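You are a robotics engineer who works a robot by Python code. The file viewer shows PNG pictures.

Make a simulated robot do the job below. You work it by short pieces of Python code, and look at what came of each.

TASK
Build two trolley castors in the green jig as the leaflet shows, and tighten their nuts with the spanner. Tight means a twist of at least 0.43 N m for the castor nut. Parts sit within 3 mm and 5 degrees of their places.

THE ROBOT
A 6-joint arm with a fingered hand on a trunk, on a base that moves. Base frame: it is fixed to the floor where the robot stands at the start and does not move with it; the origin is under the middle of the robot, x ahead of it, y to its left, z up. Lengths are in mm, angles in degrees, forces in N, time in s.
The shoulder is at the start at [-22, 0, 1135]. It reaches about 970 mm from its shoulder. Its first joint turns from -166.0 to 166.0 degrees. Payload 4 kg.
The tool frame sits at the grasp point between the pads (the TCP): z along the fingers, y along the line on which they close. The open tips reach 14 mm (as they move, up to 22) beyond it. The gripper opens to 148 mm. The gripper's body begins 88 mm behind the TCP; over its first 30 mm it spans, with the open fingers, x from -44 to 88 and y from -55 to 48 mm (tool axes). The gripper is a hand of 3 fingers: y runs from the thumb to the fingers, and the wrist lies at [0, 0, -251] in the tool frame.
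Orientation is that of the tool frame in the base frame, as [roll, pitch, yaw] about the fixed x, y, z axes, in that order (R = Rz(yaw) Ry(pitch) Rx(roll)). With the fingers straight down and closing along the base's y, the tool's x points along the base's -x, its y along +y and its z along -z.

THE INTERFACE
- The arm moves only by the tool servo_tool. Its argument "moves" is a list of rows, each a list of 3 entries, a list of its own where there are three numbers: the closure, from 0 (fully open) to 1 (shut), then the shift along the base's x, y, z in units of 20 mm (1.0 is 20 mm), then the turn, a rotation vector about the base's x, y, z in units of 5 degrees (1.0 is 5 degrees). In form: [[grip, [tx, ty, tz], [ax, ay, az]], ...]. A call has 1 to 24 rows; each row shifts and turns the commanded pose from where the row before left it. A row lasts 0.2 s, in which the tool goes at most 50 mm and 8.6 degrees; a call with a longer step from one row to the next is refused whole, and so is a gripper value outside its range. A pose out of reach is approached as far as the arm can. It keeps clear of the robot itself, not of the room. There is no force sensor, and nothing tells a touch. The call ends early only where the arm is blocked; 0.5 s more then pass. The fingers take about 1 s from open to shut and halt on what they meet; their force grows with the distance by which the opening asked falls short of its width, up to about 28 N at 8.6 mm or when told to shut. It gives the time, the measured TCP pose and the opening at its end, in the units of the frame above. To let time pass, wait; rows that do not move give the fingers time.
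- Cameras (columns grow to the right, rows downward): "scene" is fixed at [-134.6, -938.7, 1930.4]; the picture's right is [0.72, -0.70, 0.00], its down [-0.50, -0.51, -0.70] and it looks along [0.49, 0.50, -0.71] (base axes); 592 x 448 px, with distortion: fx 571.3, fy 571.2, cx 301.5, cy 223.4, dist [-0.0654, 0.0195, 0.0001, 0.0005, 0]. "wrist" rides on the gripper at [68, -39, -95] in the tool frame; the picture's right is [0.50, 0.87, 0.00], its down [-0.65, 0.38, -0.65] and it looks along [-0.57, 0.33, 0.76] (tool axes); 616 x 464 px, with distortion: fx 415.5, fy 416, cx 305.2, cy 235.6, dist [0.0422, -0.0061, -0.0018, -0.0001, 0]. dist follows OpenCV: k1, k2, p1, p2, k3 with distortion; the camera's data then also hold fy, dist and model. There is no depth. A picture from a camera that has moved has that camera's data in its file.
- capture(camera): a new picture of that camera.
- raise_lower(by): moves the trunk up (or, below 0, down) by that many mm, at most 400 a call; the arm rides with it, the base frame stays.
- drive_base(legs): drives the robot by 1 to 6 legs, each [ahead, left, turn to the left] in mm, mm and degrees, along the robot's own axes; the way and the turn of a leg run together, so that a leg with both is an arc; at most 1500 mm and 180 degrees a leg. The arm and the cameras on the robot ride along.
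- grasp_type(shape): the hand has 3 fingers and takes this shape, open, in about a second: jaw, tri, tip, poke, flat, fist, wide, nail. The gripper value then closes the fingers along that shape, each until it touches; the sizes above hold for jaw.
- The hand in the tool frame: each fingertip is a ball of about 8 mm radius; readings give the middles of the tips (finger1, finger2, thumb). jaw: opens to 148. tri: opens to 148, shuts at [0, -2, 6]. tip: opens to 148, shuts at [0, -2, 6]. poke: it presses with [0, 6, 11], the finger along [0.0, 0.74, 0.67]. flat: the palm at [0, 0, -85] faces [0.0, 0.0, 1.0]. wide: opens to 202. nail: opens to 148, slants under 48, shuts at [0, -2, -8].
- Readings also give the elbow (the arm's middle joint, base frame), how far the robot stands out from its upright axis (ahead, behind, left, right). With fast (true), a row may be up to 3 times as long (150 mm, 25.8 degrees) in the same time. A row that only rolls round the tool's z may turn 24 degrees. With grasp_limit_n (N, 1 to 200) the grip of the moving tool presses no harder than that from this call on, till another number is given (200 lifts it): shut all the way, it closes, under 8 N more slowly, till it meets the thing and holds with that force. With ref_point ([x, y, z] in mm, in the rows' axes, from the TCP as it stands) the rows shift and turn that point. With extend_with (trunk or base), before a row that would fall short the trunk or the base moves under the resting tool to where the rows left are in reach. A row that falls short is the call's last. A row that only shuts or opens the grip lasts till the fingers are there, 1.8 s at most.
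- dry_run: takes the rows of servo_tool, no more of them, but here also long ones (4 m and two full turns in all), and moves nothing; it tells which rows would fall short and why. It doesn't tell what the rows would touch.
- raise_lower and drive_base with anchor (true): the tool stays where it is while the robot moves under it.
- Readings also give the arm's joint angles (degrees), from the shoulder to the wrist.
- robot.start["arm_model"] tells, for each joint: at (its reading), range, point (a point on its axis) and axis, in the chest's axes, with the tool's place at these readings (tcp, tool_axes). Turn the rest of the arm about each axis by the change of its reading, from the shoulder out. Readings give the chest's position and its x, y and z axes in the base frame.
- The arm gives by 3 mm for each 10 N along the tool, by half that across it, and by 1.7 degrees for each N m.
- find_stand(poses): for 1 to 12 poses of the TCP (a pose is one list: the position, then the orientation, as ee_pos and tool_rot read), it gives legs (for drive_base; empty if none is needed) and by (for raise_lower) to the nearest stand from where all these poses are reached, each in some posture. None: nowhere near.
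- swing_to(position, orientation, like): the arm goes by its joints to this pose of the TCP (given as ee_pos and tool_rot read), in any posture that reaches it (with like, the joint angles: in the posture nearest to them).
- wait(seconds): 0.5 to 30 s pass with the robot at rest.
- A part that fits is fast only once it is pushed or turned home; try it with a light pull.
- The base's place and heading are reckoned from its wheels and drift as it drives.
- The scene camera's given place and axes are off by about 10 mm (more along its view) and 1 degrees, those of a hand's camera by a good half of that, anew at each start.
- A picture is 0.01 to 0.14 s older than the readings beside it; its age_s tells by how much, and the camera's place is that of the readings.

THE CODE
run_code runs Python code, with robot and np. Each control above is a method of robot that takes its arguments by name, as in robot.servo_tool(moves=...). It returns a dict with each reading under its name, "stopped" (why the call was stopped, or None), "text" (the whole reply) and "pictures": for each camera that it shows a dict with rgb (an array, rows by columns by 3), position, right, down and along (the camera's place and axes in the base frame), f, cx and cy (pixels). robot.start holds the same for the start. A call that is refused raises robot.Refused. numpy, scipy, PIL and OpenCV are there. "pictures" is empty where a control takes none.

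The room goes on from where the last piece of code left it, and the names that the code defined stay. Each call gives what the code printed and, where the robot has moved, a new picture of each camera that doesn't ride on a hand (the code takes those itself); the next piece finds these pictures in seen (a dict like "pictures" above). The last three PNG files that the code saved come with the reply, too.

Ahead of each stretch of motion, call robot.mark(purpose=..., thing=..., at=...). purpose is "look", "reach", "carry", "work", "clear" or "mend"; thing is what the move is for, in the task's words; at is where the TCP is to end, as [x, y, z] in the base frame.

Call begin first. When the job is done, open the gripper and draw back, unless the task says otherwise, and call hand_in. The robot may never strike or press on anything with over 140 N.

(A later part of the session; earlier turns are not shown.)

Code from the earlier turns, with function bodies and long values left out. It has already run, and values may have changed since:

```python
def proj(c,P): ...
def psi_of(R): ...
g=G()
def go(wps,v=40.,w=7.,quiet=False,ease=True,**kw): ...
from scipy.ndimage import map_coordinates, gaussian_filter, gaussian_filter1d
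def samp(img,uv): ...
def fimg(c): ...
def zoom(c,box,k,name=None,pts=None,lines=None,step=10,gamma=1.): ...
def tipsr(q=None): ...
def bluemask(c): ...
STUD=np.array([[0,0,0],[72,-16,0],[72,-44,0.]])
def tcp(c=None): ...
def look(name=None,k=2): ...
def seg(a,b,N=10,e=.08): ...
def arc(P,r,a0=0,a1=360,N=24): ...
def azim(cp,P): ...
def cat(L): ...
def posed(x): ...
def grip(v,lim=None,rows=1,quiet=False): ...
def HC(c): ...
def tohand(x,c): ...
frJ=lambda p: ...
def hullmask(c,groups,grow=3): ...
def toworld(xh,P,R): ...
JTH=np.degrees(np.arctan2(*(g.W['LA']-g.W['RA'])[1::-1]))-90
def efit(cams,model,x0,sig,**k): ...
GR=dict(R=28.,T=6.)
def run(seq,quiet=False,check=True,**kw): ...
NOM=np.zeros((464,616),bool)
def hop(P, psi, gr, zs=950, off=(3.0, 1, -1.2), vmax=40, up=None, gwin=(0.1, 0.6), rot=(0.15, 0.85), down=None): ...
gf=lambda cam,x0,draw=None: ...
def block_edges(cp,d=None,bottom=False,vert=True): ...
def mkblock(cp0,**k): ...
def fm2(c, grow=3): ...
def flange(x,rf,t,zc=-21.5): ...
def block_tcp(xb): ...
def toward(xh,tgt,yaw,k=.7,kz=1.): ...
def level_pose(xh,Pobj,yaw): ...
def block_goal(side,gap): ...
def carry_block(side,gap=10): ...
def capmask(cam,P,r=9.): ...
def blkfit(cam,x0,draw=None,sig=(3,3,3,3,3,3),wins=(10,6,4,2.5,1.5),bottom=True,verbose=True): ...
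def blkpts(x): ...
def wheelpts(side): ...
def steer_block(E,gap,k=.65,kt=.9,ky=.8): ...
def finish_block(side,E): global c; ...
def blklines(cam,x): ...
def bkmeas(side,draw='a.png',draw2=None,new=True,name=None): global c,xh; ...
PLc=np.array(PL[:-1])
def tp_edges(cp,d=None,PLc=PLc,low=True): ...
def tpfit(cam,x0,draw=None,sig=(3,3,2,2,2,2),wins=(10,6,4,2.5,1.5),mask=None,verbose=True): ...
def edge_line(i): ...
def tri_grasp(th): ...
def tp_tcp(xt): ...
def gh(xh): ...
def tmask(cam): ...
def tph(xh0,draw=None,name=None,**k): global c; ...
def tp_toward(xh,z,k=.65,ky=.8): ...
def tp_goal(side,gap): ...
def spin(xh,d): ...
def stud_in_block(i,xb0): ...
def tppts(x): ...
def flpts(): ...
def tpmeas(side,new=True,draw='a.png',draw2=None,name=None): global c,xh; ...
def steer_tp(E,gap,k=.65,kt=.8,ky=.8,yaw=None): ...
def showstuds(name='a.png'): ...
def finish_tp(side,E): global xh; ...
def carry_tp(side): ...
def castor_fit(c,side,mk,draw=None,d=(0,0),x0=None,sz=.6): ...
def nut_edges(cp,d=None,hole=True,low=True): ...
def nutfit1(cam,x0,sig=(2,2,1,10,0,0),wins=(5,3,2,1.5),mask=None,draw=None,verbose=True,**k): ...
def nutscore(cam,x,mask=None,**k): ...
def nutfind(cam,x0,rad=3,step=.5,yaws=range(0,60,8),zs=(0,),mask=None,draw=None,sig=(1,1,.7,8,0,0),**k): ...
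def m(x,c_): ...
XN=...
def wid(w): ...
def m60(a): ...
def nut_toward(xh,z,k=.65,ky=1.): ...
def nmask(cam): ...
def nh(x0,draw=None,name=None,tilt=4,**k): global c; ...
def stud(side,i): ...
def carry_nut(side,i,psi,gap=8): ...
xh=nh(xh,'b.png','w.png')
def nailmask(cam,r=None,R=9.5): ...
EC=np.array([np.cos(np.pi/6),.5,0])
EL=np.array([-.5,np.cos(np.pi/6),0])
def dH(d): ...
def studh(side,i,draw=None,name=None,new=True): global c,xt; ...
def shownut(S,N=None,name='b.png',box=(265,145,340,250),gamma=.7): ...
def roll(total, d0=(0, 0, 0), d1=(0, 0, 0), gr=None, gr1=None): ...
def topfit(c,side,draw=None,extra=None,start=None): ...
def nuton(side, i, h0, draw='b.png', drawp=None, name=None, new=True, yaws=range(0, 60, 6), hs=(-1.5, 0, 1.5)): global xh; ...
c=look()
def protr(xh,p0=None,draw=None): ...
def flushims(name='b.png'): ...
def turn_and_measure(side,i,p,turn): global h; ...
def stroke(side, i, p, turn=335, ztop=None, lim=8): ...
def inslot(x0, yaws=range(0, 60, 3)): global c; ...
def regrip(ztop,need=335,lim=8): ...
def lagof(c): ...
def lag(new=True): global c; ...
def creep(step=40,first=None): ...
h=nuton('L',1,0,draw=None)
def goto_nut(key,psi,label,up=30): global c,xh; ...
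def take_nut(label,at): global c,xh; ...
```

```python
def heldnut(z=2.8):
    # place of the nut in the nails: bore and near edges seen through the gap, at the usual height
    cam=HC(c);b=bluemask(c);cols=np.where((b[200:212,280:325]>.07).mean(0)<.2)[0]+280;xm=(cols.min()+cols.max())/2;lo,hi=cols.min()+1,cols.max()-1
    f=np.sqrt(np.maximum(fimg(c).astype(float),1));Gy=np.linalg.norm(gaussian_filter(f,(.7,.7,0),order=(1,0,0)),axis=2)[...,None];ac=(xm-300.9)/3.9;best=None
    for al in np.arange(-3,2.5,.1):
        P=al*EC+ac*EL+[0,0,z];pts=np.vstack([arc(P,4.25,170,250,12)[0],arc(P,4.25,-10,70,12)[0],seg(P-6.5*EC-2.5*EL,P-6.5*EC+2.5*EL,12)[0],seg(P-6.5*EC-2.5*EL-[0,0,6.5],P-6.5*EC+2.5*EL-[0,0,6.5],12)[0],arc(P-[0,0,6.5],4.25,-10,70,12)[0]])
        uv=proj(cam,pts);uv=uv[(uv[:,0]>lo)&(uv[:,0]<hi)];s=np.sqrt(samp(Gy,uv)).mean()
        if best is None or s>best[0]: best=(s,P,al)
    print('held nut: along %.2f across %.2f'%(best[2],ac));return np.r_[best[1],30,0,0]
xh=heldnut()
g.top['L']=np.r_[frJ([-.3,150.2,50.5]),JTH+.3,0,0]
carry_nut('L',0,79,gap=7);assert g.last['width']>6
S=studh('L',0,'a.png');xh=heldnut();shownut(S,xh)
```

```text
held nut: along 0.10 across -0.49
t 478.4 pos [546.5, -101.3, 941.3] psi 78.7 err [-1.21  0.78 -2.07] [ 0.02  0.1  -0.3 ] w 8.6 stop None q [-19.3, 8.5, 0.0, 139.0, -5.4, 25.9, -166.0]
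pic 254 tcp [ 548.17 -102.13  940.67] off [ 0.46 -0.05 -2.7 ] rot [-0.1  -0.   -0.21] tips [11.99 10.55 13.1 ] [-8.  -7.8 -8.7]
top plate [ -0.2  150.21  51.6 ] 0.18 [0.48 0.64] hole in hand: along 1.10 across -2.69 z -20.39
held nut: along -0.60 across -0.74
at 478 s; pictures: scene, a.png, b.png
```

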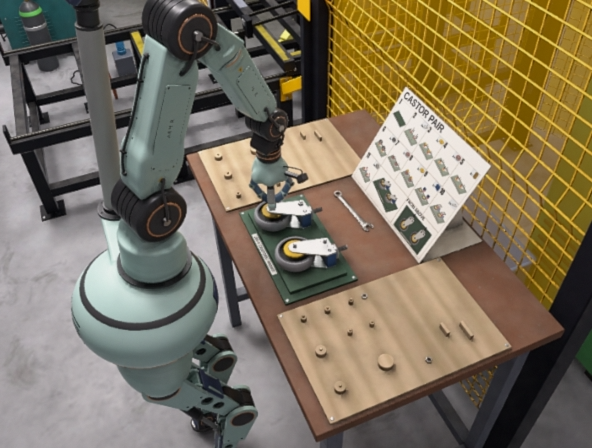

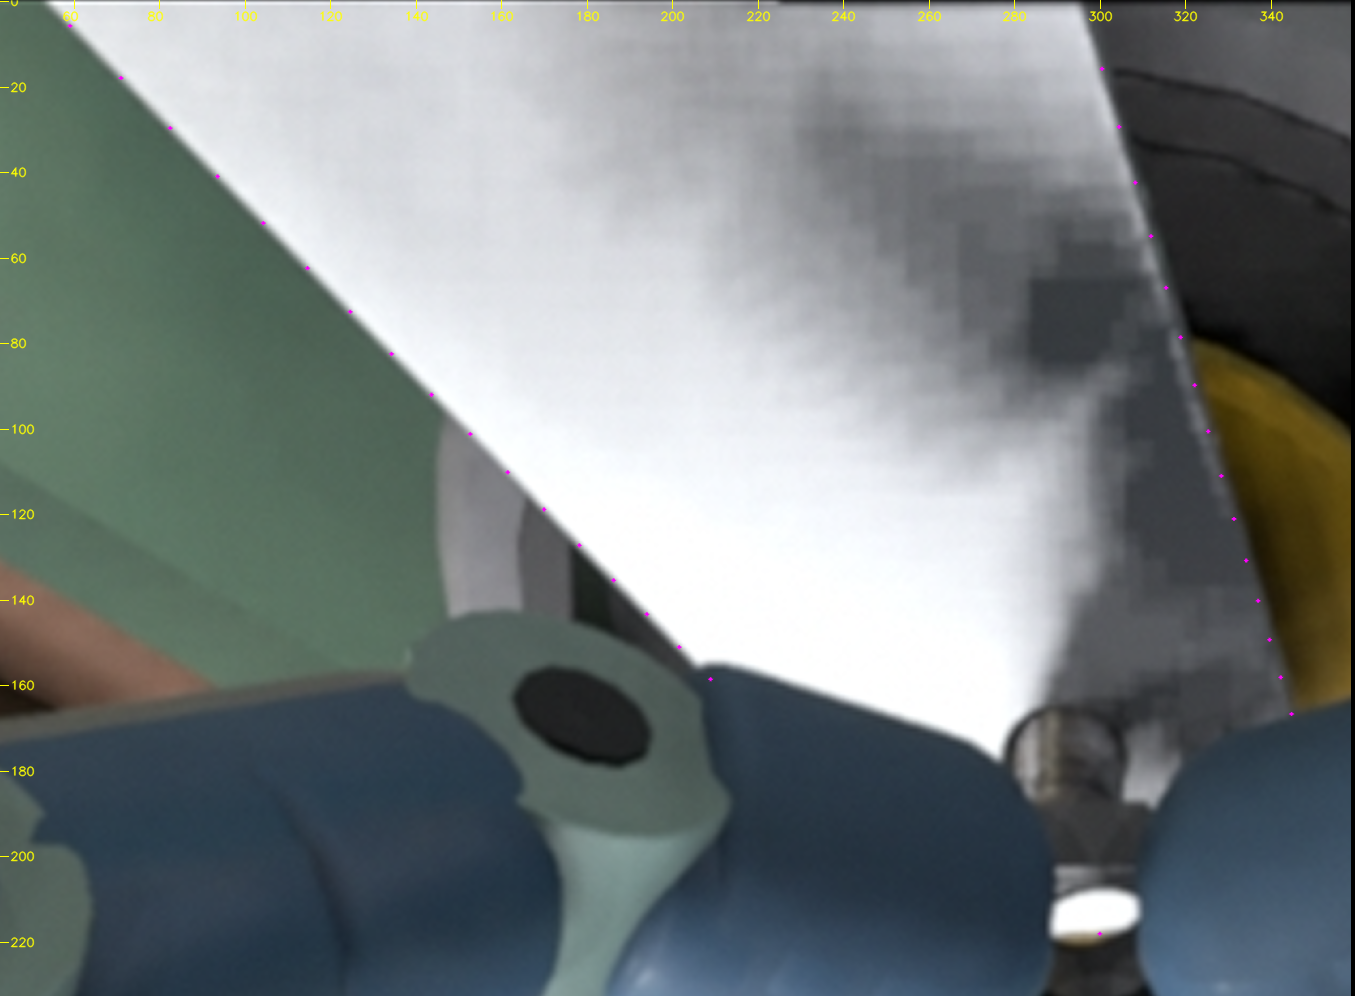

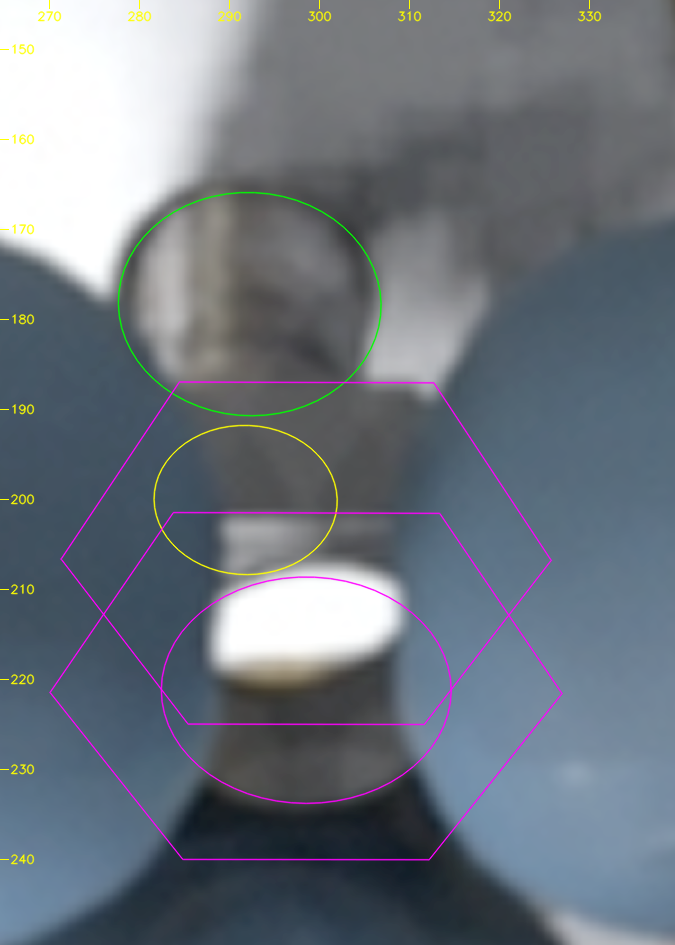

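```python
print(GR)
def topfit(c,side,draw=None,extra=None,start=None):
    cam=HC(c);x0=tohand(g.top[side] if start is None else start,c);P,R=posed(x0);cp=R.T@(cam['position']-P);mk=nailmask(cam)|(NOM if extra is None else extra)
    Lz=[arc(STUD[2],4.5,N=16)];n=len(PLc)
    for i in range(n):
        a,b=np.r_[PLc[i],0],np.r_[PLc[(i+1)%n],0];L=np.linalg.norm(b-a);t=(b-a)/L;nn=np.array([t[1],-t[0],0]);N=max(3,int(L/3));e=min(.2,2/L);Lz.append(seg(a,b,N,e))
        if (cp-a)@nn>25: Lz.append(seg(a-[0,0,4],b-[0,0,4],N,e))
    for i in(0,1):
        if not g.nuts.get((side,i)): a=azim(cp,STUD[i]);Lz.append(arc(STUD[i],4.55,a-70,a+70,12))
    hm=hullmask(cam,[tppts(x0)],5);q,T=arc([0,0,-11.3],41.6,N=72);uv=proj(cam,P+q@R.T).round().astype(int).clip(0,[615,463]);k=~hm[uv[:,1],uv[:,0]];Lz.append((q[k],T[k]))
    p,T=cat(Lz)
    def m(x,c_):
        P,R=posed(x);return c_,P+p@R.T,T@R.T
    best=None;sg=(2,2,.8,.7,.3,.3)
    for d in ((0,0,0),(1.5,0,0),(-1.5,0,0),(0,1.5,0),(0,-1.5,0)):
        x=efit([cam],m,x0+[*d,0,0,0],sg,wins=(5,3,2,1.5),masks=[mk],verbose=False)
        if best is None or g.score>best[0]: best=(g.score,x)
    return efit([cam],m,best[1],sg,wins=(2,1.5),masks=[mk],draw=draw,verbose=False)
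g.nuts={('L',1):True}
S=studh('L',0,'a.png',new=False);shownut(S,xh)
```

```text
{'R': 28.0, 'T': 6.0}
top plate [  0.57 149.36  52.48] 0.3 [0.16 0.6 ] hole in hand: along -0.05 across -2.73 z -19.51
at 478 s; pictures: a.png, b.png
```

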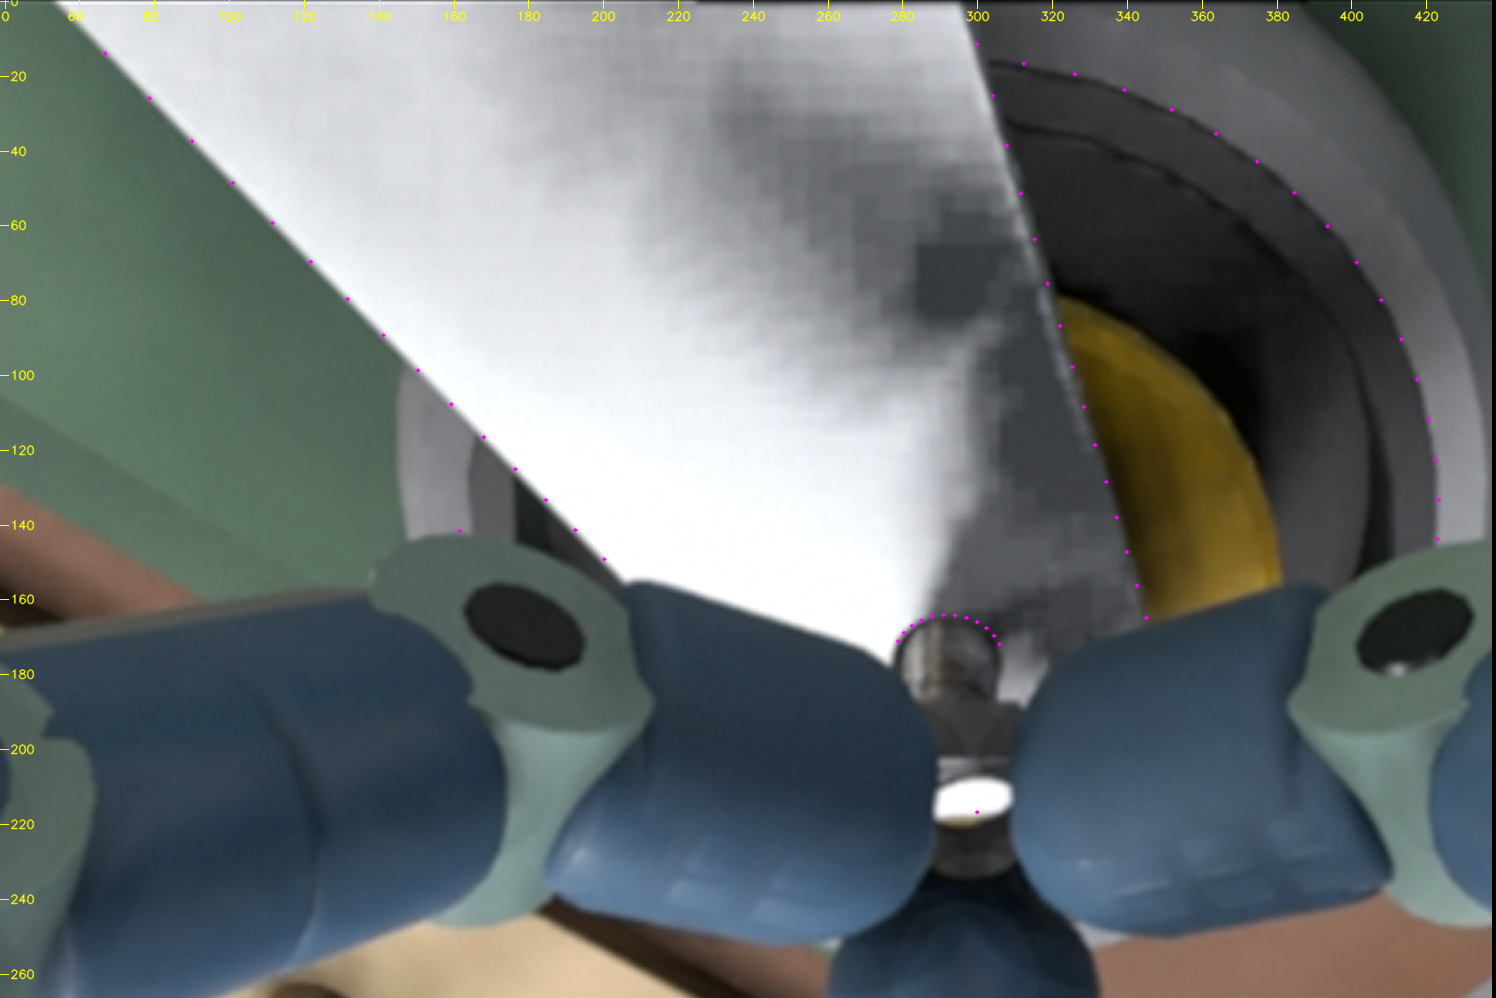

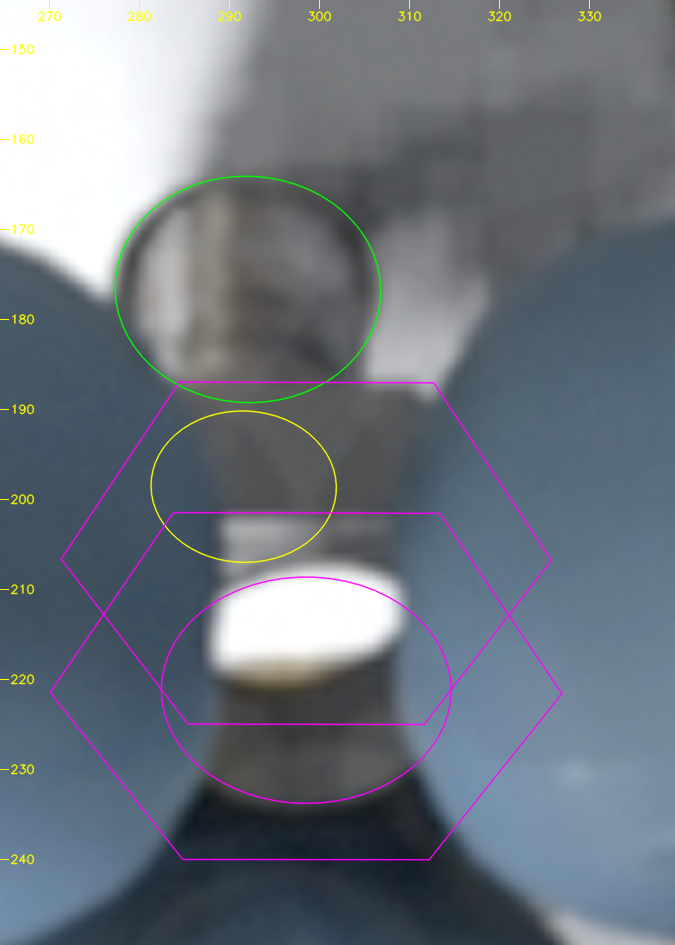

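```python
go([(g.P+dH(EC*.9-EL*1.4+[0,0,-3.2]),g.R,g.grip)],v=2.5,ease=False)
S=studh('L',0);xh=heldnut();shownut(S,xh)
```

```text
t 479.2 pos [548.3, -100.7, 940.5] psi 78.6 err [-0.44  0.07  0.33] [ 0.02  0.1  -0.4 ] w 8.7 stop None q [-19.6, 9.0, 0.0, 138.9, -5.5, 25.6, -165.5]
pic 255 tcp [549.62 -98.99 937.76] off [ 0.88  1.78 -2.41] rot [-0.12  0.02 -0.35] tips [11.99 10.39 13.1 ] [-8.  -8.7 -8.7]
top plate [ -0.15 151.26  51.04] 0.14 [0.31 0.74] hole in hand: along -0.63 across -1.03 z -18.05
held nut: along -0.40 across -0.62
at 479 s; pictures: scene, b.png
```

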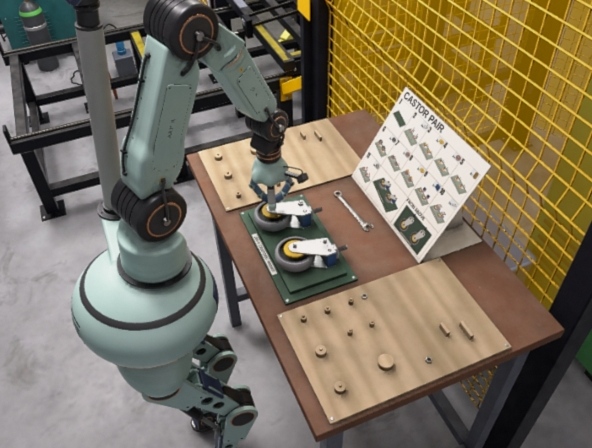

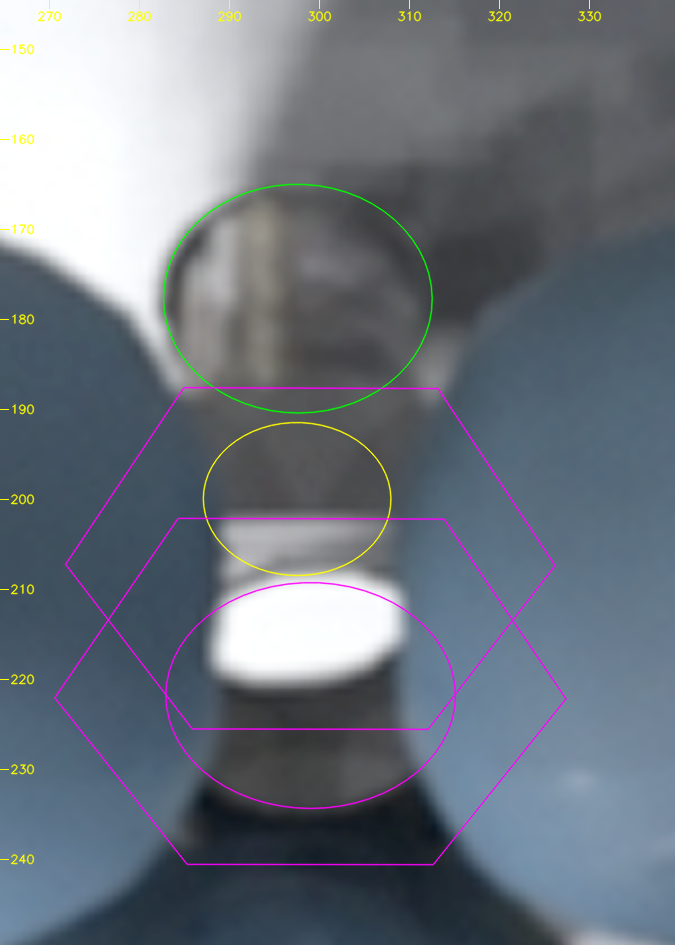

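```python
P1=g.P+dH(-EL*.25);run([(P1+[0,0,-z],g.R,g.grip) for z in (1.2,3,5,7,8.5)])
S=studh('L',0);xh=heldnut();shownut(S,xh);print(g.last['fingertips'])
```

```text
t 480.4 pos [547.2, -100.5, 930.5] psi 78.6 err [-1.78  0.19 -1.17] [ 0.02  0.1  -0.4 ] w 8.9 stop None q [-19.6, 10.4, 0.0, 139.3, -5.9, 23.8, -165.1]
pic 256 tcp [548.65 -99.71 929.69] off [-0.33  0.98 -1.98] rot [-0.11  0.05 -0.26] tips [11.99 11.5  13.1 ] [-8.  -7.9 -8.7]
top plate [ -0.81 149.75  51.65] 0.58 [-0.23  0.19] hole in hand: along -1.01 across -0.70 z -9.36
held nut: along -0.80 across -0.49
[[10.8, 5.2, -8.0], [-10.4, 4.9, -7.9], [-0.2, -13.1, -8.7]]
at 480 s; pictures: scene, b.png
```

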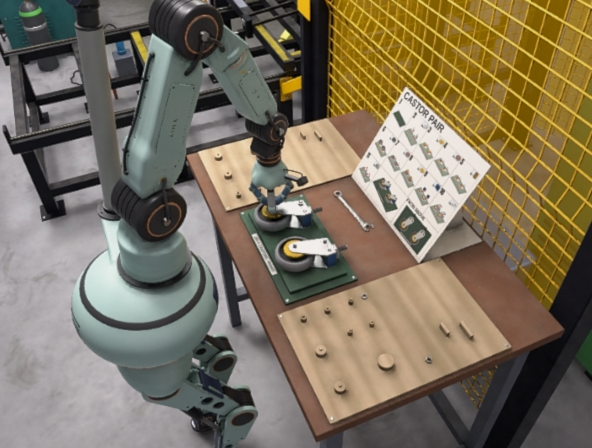

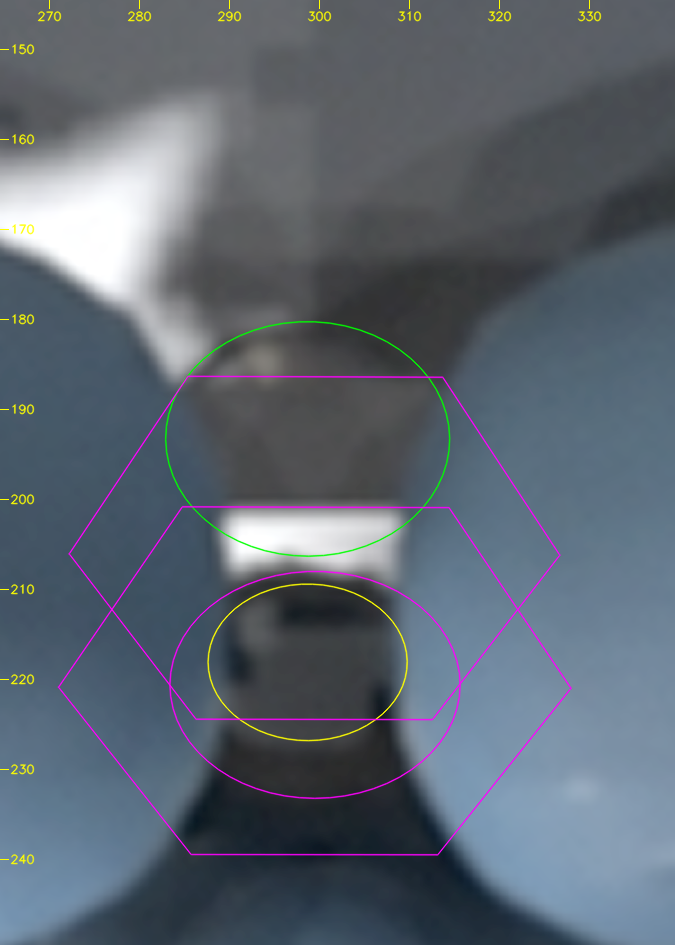

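```python
def first_stroke(side,i,label,push=2.3):
    global h
    robot.mark(purpose='work',thing=label,at=[float(v) for v in stud(side,i)]);g.nuts[side,i]=True
    turn=165-g.last['joint angles'][6];run(roll(-turn,dH(np.r_[xh[:2]*.5,-push]),gr=wid(5)),quiet=True,grasp_limit_n=8);print('turned',turn,g.last['width'],tipsr())
    grip(wid(22),quiet=True);h=nuton(side,i,4,draw=None);return protr(xh,.4,True)
p=first_stroke('L',0,'nut (left castor, axle stud)');flushims()
```

```text
turned 330.1 8.6 (array([12.23, 11.3 , 12.15]), array([-7.9, -8.7, -8.8]))
pic 257 tcp [ 549.74 -100.43  927.3 ] off [ 0.4   0.56 -2.07] rot [ 0.15 -0.13 -0.35] tips [18.57 19.04 19.6 ] [-7.5 -8.1 -8.8]
top plate [ -0.71 149.72  50.34] 0.25 [-0.18 -0.27] hole in hand: along -0.04 across 0.12 z -8.29
nut in hand: along 0.27 across -0.26 z 2.27 yaw 31.1 | gap to plate 4.07 | world yaw 19.7 | score 6.06
stud above nut 0.6
at 485 s; pictures: scene, b.png
```

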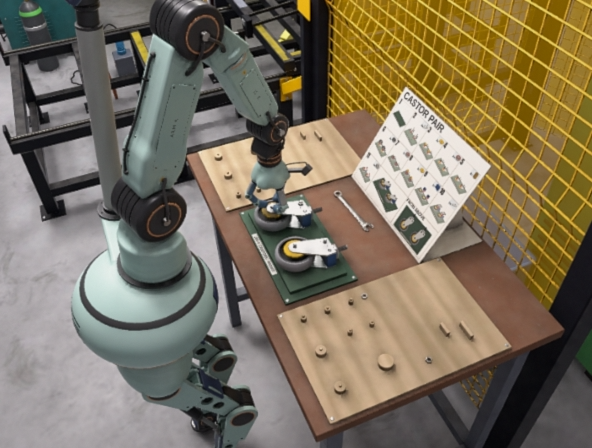

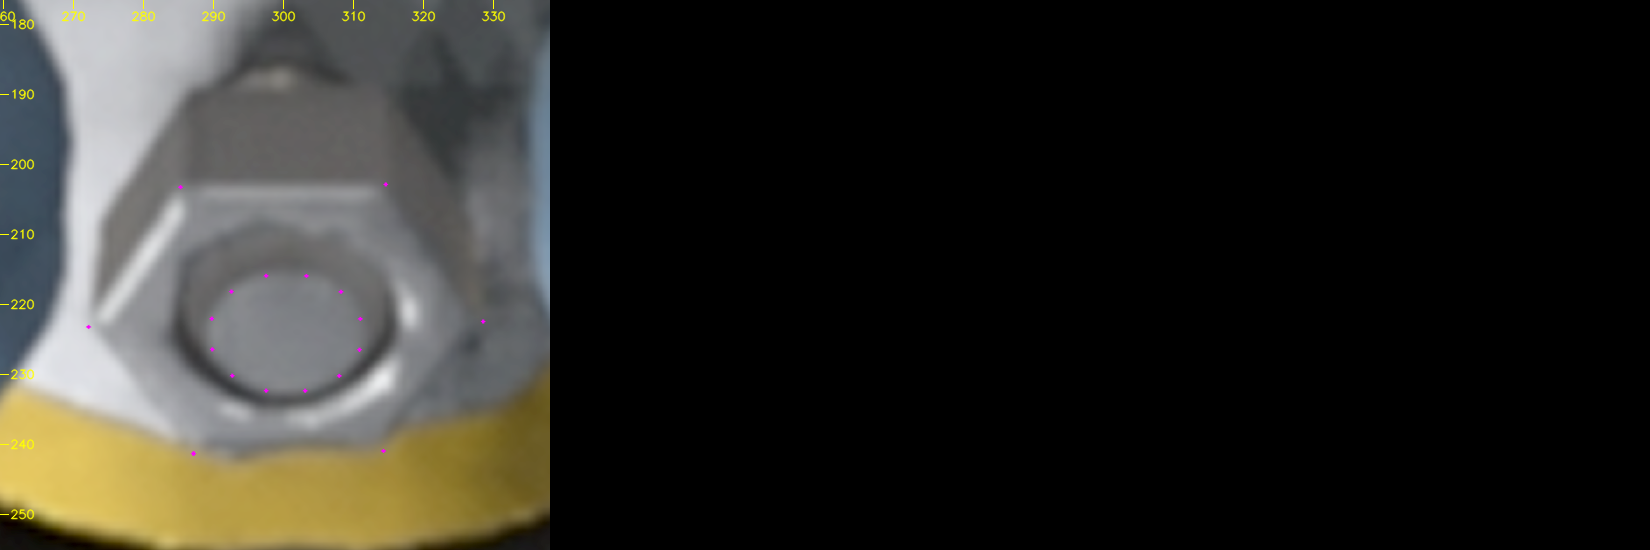

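```python
def rundown(side,i,p,n):
    for k in range(n):
        p1=stroke(side,i,p,ztop=min(max(9.1-p,5.4),8))
        if abs(m60(xh[3]-30))>8 or p1<p+.2: print('nut stopped following');return p1
        p=.5*(p1+p+1.04)
    return p
p=rundown('L',0,.5,4);flushims();print(p)
```

```text
turned 301 widths 11.1 9.6 tips [11.22 10.86 12.51] [-8.9 -9.3 -8.3] j7 164.5
pic 258 tcp [ 549.96 -101.44  921.54] off [ 0.64 -0.64 -2.11] rot [ 0.1   0.05 -0.56] tips [18.37 18.67 18.6 ] [-8.4 -8.6 -7.5]
top plate [ -0.18 148.62  50.54] 0.25 [-0.09 -0.18] hole in hand: along -0.08 across 0.33 z -2.33
nut in hand: along 0.36 across 0.03 z 7.21 yaw 32.9 | gap to plate 3.04 | world yaw 21.8 | score 6.22
stud above nut 1.7
turned 304 widths 11.3 9.6 tips [12.26 11.24 11.9 ] [-8.9 -9.1 -8.7] j7 165.3
pic 259 tcp [548.99 -99.76 920.55] off [-0.19  0.94 -2.83] rot [ 0.04  0.21 -0.55] tips [18.97 18.09 19.1 ] [-9.1 -9.1 -8.1]
top plate [ -1.19 149.56  50.65] 0.41 [-0.23 -0.22] hole in hand: along -0.66 across 0.40 z -1.23
nut in hand: along 0.06 across 0.09 z 6.90 yaw 31.3 | gap to plate 1.63 | world yaw 19.5 | score 5.53
stud above nut 2.6
turned 301 widths 10.4 8.8 tips [11.93 11.87 12.2 ] [-9.4 -9.2 -8.8] j7 165.9
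pic 260 tcp [ 550.52 -100.71  920.47] off [ 1.39 -0.   -3.34] rot [-0.25  0.1  -0.68] tips [20.23 17.82 20.51] [-9.2 -8.  -8.4]
top plate [  1.   149.24  49.9 ] 0.43 [-0.26 -0.26] hole in hand: along -1.04 across 0.24 z -1.90
nut in hand: along -0.72 across 0.01 z 5.67 yaw 30.6 | gap to plate 1.07 | world yaw 18.9 | score 5.27
stud above nut 4.1
turned 300 widths 10.0 10.2 tips [11.66 11.73 11.8 ] [-8.4 -8.3 -9.6] j7 164.3
pic 261 tcp [550.61 -99.55 922.29] off [ 1.21  1.4  -1.79] rot [ 0.03 -0.04 -0.29] tips [18.61 18.35 19.31] [-8.2 -7.7 -8. ]
top plate [ -0.28 150.76  50.7 ] 0.29 [-0.28 -0.22] hole in hand: along -0.02 across 0.20 z -2.92
nut in hand: along 0.13 across -0.05 z 3.81 yaw 30.2 | gap to plate 0.23 | world yaw 19.1 | score 5.23
stud above nut 4.9
4.912500000000005
at 520 s; pictures: scene, b.png
```

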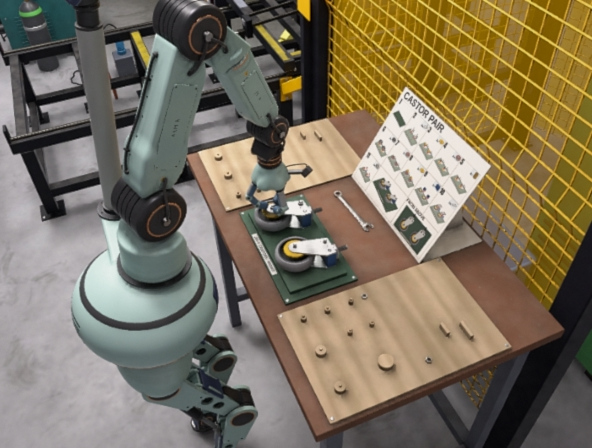

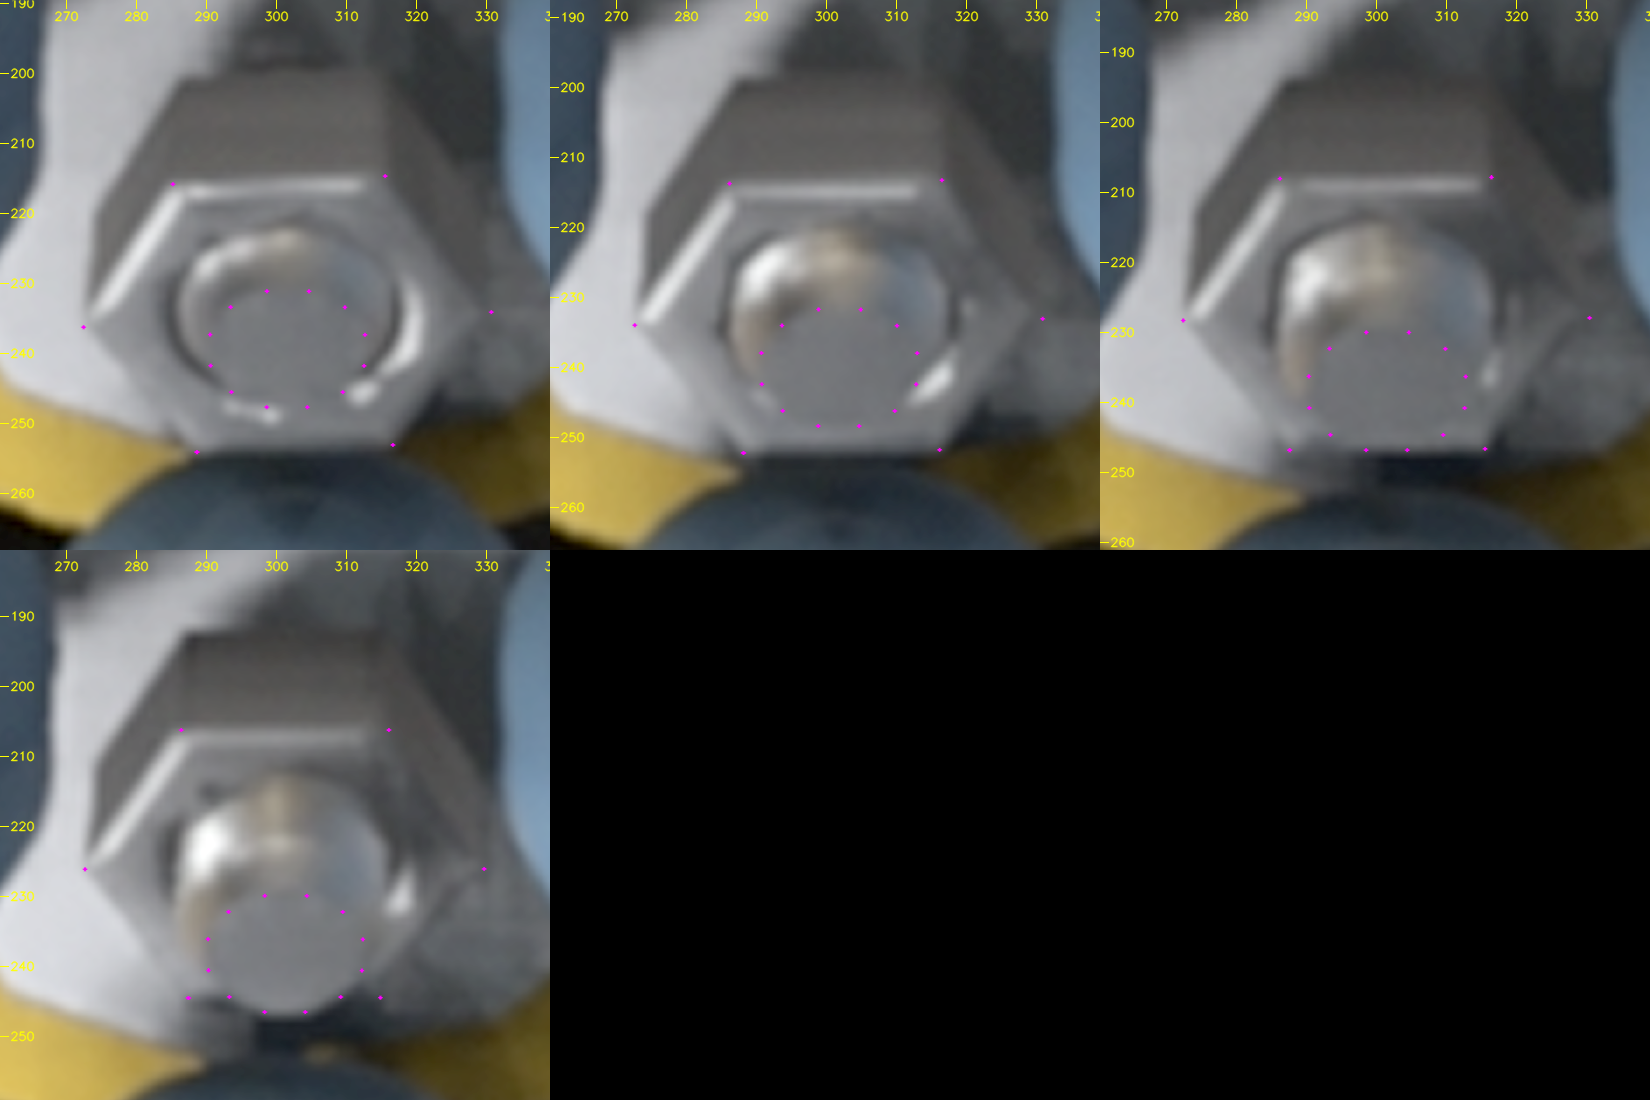

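```python
def creep(step=42,first=None):
    w0=g.last['width']
    while g.last['joint angles'][6]<167-step:
        run(roll(-(first or step)),quiet=True);first=None;a=lag()
        if abs(a)>7 or g.last['width']>w0+1.3: return True
    return False
regrip(5.2,need=290);print(creep(first=50));flushims()
```

```text
pic 262 tcp [ 549.64 -101.01  920.97] off [ 0.28 -0.12 -1.72] rot [-0.02  0.01 -0.28] tips [12.99 11.1  12.11] [-9.1 -8.7 -8.6]
lag 0 (8.9) width 9.2 j7 -85.2
pic 263 tcp [ 549.55 -100.32  921.5 ] off [ 0.19  0.57 -1.19] rot [ 0.17 -0.11 -0.48] tips [12.4  12.5  12.11] [-7.6 -9.8 -8.6]
lag -18 (22.0) width 10.3 j7 -43.2
True
at 527 s; pictures: scene, b.png
```

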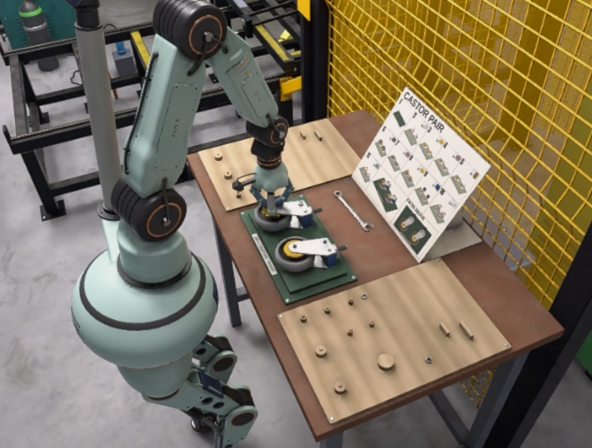

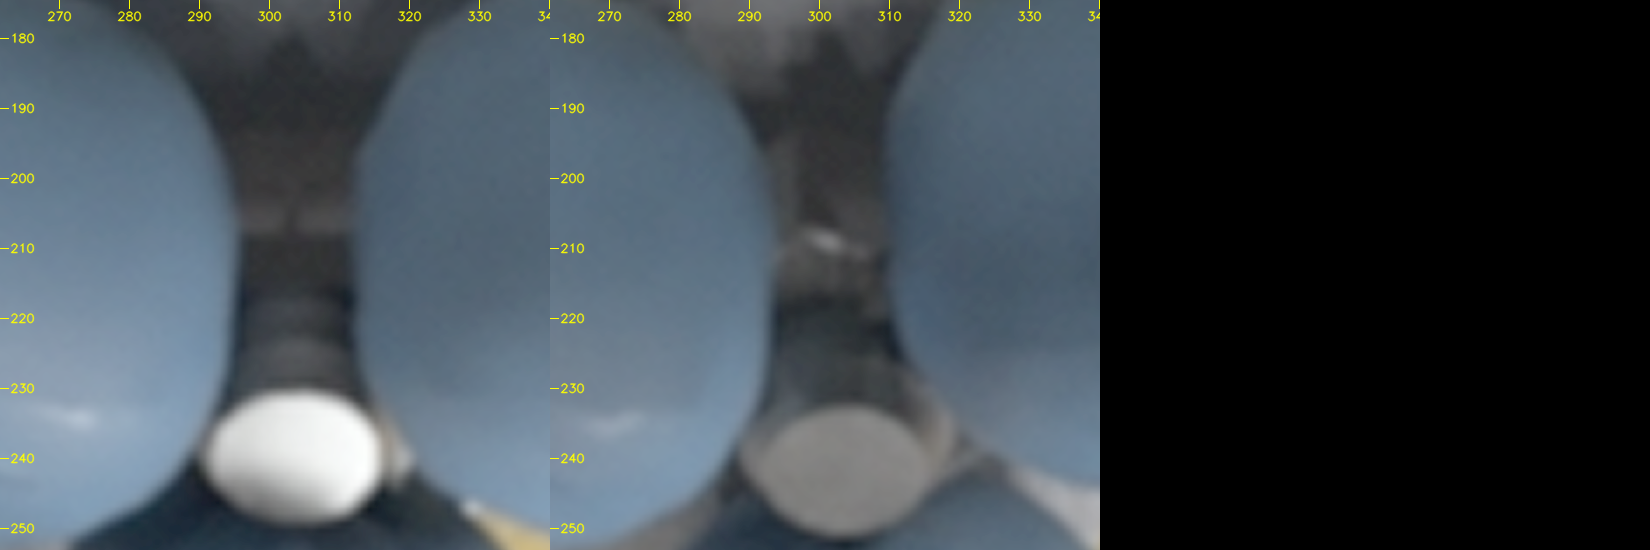

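```python
print(g.last['time'],g.last['width'],g.last['joint angles'],g.grip)
grip(wid(24),quiet=True);h=nuton('L',0,0,draw=None);p=protr(xh,5,True);flushims();print(psi_of(g.R))
```

```text
527.3 10.3 [-19.4, 11.8, 0.0, 139.3, -6.0, 22.2, -43.2] 0.9662162162162162
pic 264 tcp [ 550.74 -100.94  919.23] off [ 1.38 -0.05 -3.46] rot [ 0.11 -0.13 -0.58] tips [18.52 19.54 20.11] [-8.7 -8.6 -8.4]
top plate [  1.4  150.71  50.52] -0.66 [-0.36 -0.28] hole in hand: along 1.13 across 0.85 z -0.05
nut in hand: along 1.92 across 1.22 z 6.02 yaw 13.6 | gap to plate -0.44 | world yaw 30.4 | score 5.26
stud above nut 5.2
-42.63488222429343
at 528 s; pictures: scene, b.png
```

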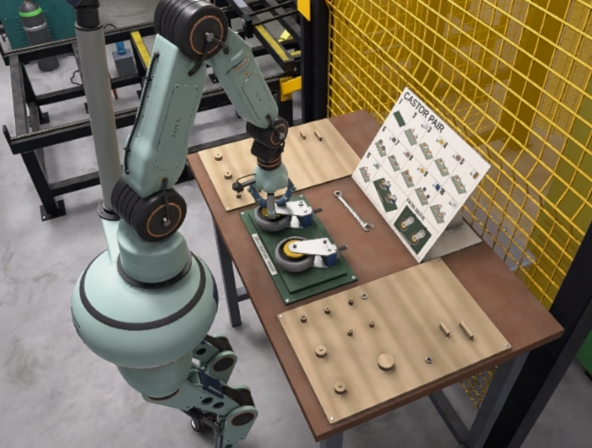

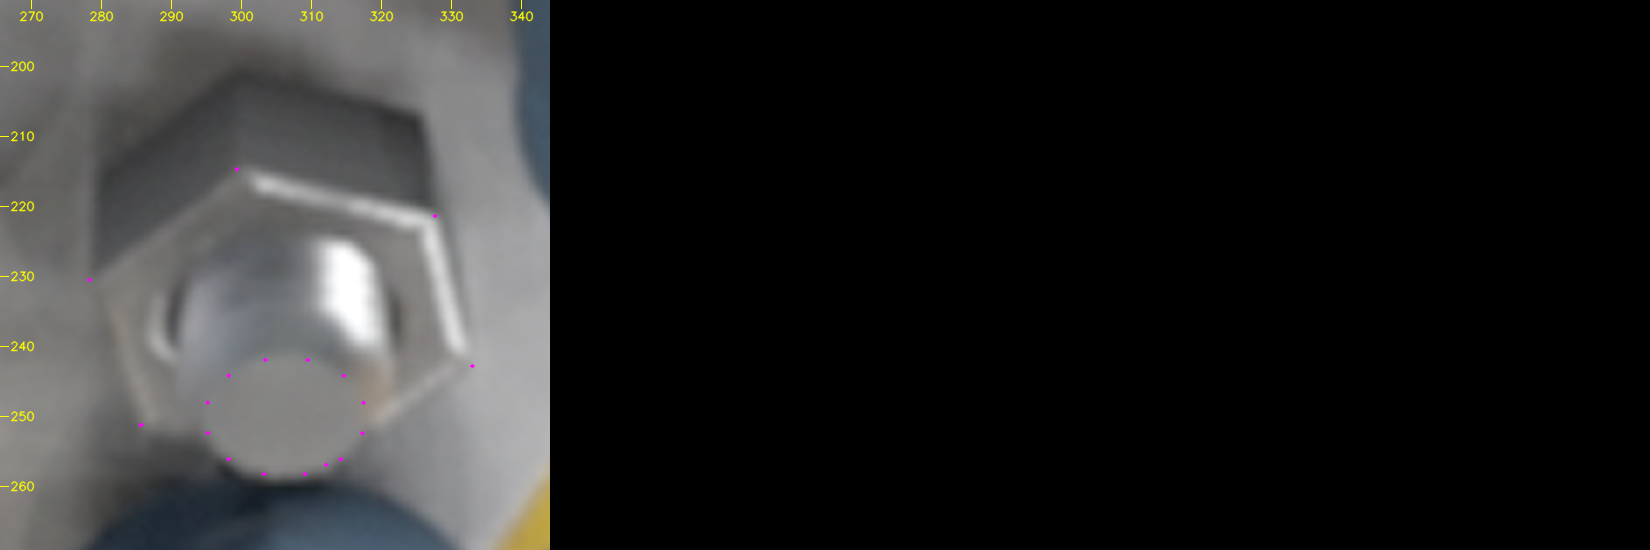

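```python
g.nyaw={('L',1):3.7,('L',0):30.4}
goto_nut('Rn1',-61,'nut (right castor, rear stud)')
assert np.hypot(*xh[:2])<4 and abs(m60(xh[3]-30))<10 and g.ns>4
take_nut('nut (right castor, rear stud)',stud('R',1)+[0,0,10]);xh=heldnut()
```

```text
t 532.0 pos [535.5, -429.9, 877.9] psi -61.3 err [-0.8  0.9 -0.7] [ 0.09  0.05 -0.3 ] w 25.3 stop None q [26.9, 30.9, 0.0, 113.2, 6.3, 29.8, -82.1]
pic 265 tcp [ 536.95 -430.91  876.83] off [ 0.65 -0.11 -1.77] rot [-0.    0.15 -0.37] tips [20.81 20.75 21.3 ] [-7.9 -7.9 -7.6]
efit n 68 med 0.17 in 0.99 x [ -0.72   0.68 -14.42  28.36   0.     0.  ] sd [0.15 0.09 0.27 0.69 0.   0.  ]
[ 537.17 -429.95  862.41  -33.01   -0.      0.15]
t 533.2 pos [536.0, -431.1, 859.4] psi -61.3 err [-0.45 -0.87 -1.18] [ 0.09  0.05 -0.3 ] w 25.3 stop None q [26.8, 33.2, 0.0, 113.1, 6.8, 27.5, -82.5]
pic 266 tcp [ 536.67 -429.08  859.57] off [ 0.22  1.15 -1.01] rot [ 0.    0.02 -0.35] tips [20.81 20.75 21.3 ] [-7.9 -7.9 -7.6]
efit n 66 med 0.19 in 0.89 x [-0.66  0.6   4.4  27.87  0.    0.  ] sd [0.16 0.1  0.23 0.73 0.   0.  ]
[-0.27  0.82  3.87 27.87  0.    0.  ]
t 534.6 pos [535.4, -430.3, 860.8] psi -61.3 err [-1.05 -0.07  0.22] [ 0.  -0.  -0.3] w 9.6 stop None q [26.8, 33.1, 0.0, 113.2, 6.7, 27.5, -82.5]
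t 535.7 pos [535.5, -428.8, 880.4] psi -61.3 err [-0.95  1.43 -0.18] [ 0.  -0.  -0.3] w 8.7 stop None q [26.7, 30.6, 0.0, 113.4, 6.2, 29.9, -81.9]
pic 267 tcp [ 536.71 -428.3   879.03] off [ 0.26  1.93 -1.55] rot [-0.03  0.07 -0.33] tips [12.09 12.18 12.2 ] [ -8.2  -8.5 -10. ]
8.7 [[10.5, 6.0, -8.2], [-10.6, 6.0, -8.5], [0.0, -12.2, -10.0]]
held nut: along 0.80 across 0.03
at 536 s; pictures: scene, a.png, b.png
```

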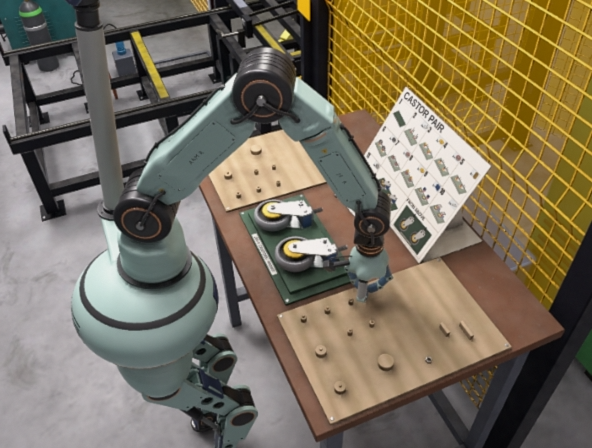

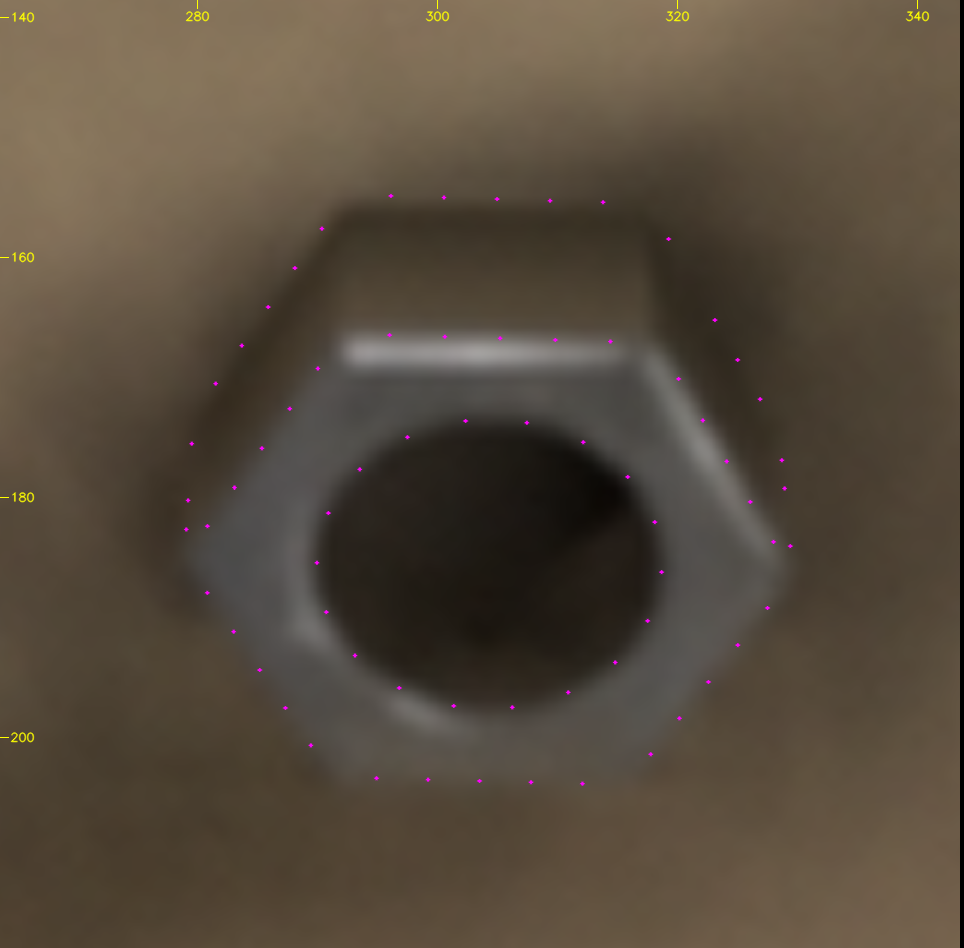

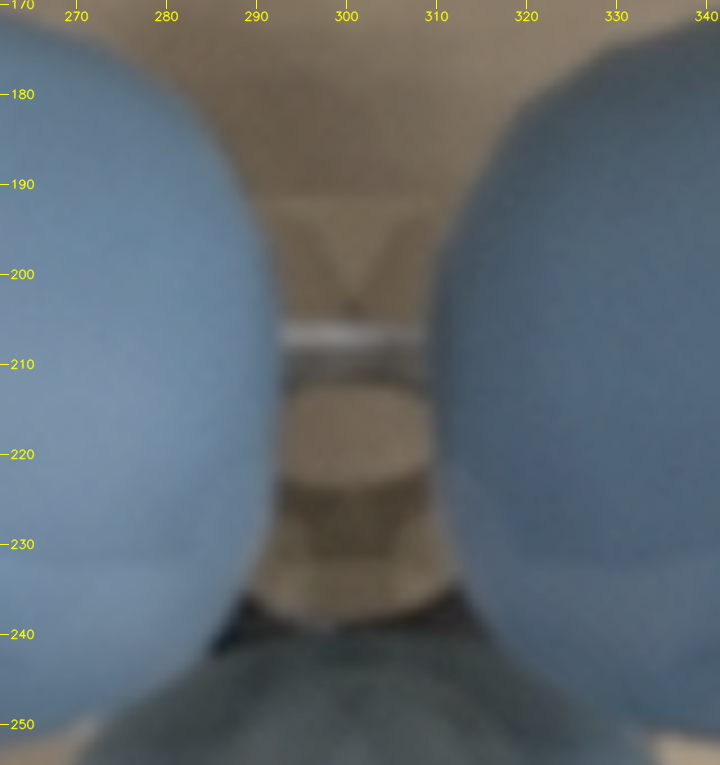

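```python
import inspect
print(g.P,psi_of(g.R),g.grip,g.off)
```

```text
[ 536.45 -430.23  880.58] -61.0 1.0 [ 0.26  1.93 -1.55]
at 536 s; pictures: none, as the robot has not moved
```

```python
carry_nut('R',1,41,gap=7); assert g.last['width']>6
S=studh('R',1,'a.png'); xh=heldnut(); shownut(S,xh); print('gap',-3.7-(S[2]+11.3),g.last['joint angles'])
```

```text
t 540.8 pos [553.5, -281.6, 942.3] psi 40.2 err [-0.94  1.07 -1.07] [ 0.29  0.12 -0.8 ] w 8.9 stop None q [9.8, 14.3, 0.0, 128.1, 2.6, 30.8, -163.5]
pic 268 tcp [ 555.4  -281.6   939.55] off [ 0.96  1.07 -3.82] rot [ 0.16  0.13 -0.72] tips [11.52 12.39 13.3 ] [-8.8 -8.8 -8.5]
top plate [-1.    1.58 48.32] 0.13 [ 0.13 -0.42] hole in hand: along 2.47 across -0.50 z -22.20
held nut: along 0.50 across -0.49
gap 7.202184100375898 [9.8, 14.3, 0.0, 128.1, 2.6, 30.8, -163.5]
at 541 s; pictures: scene, a.png, b.png
```

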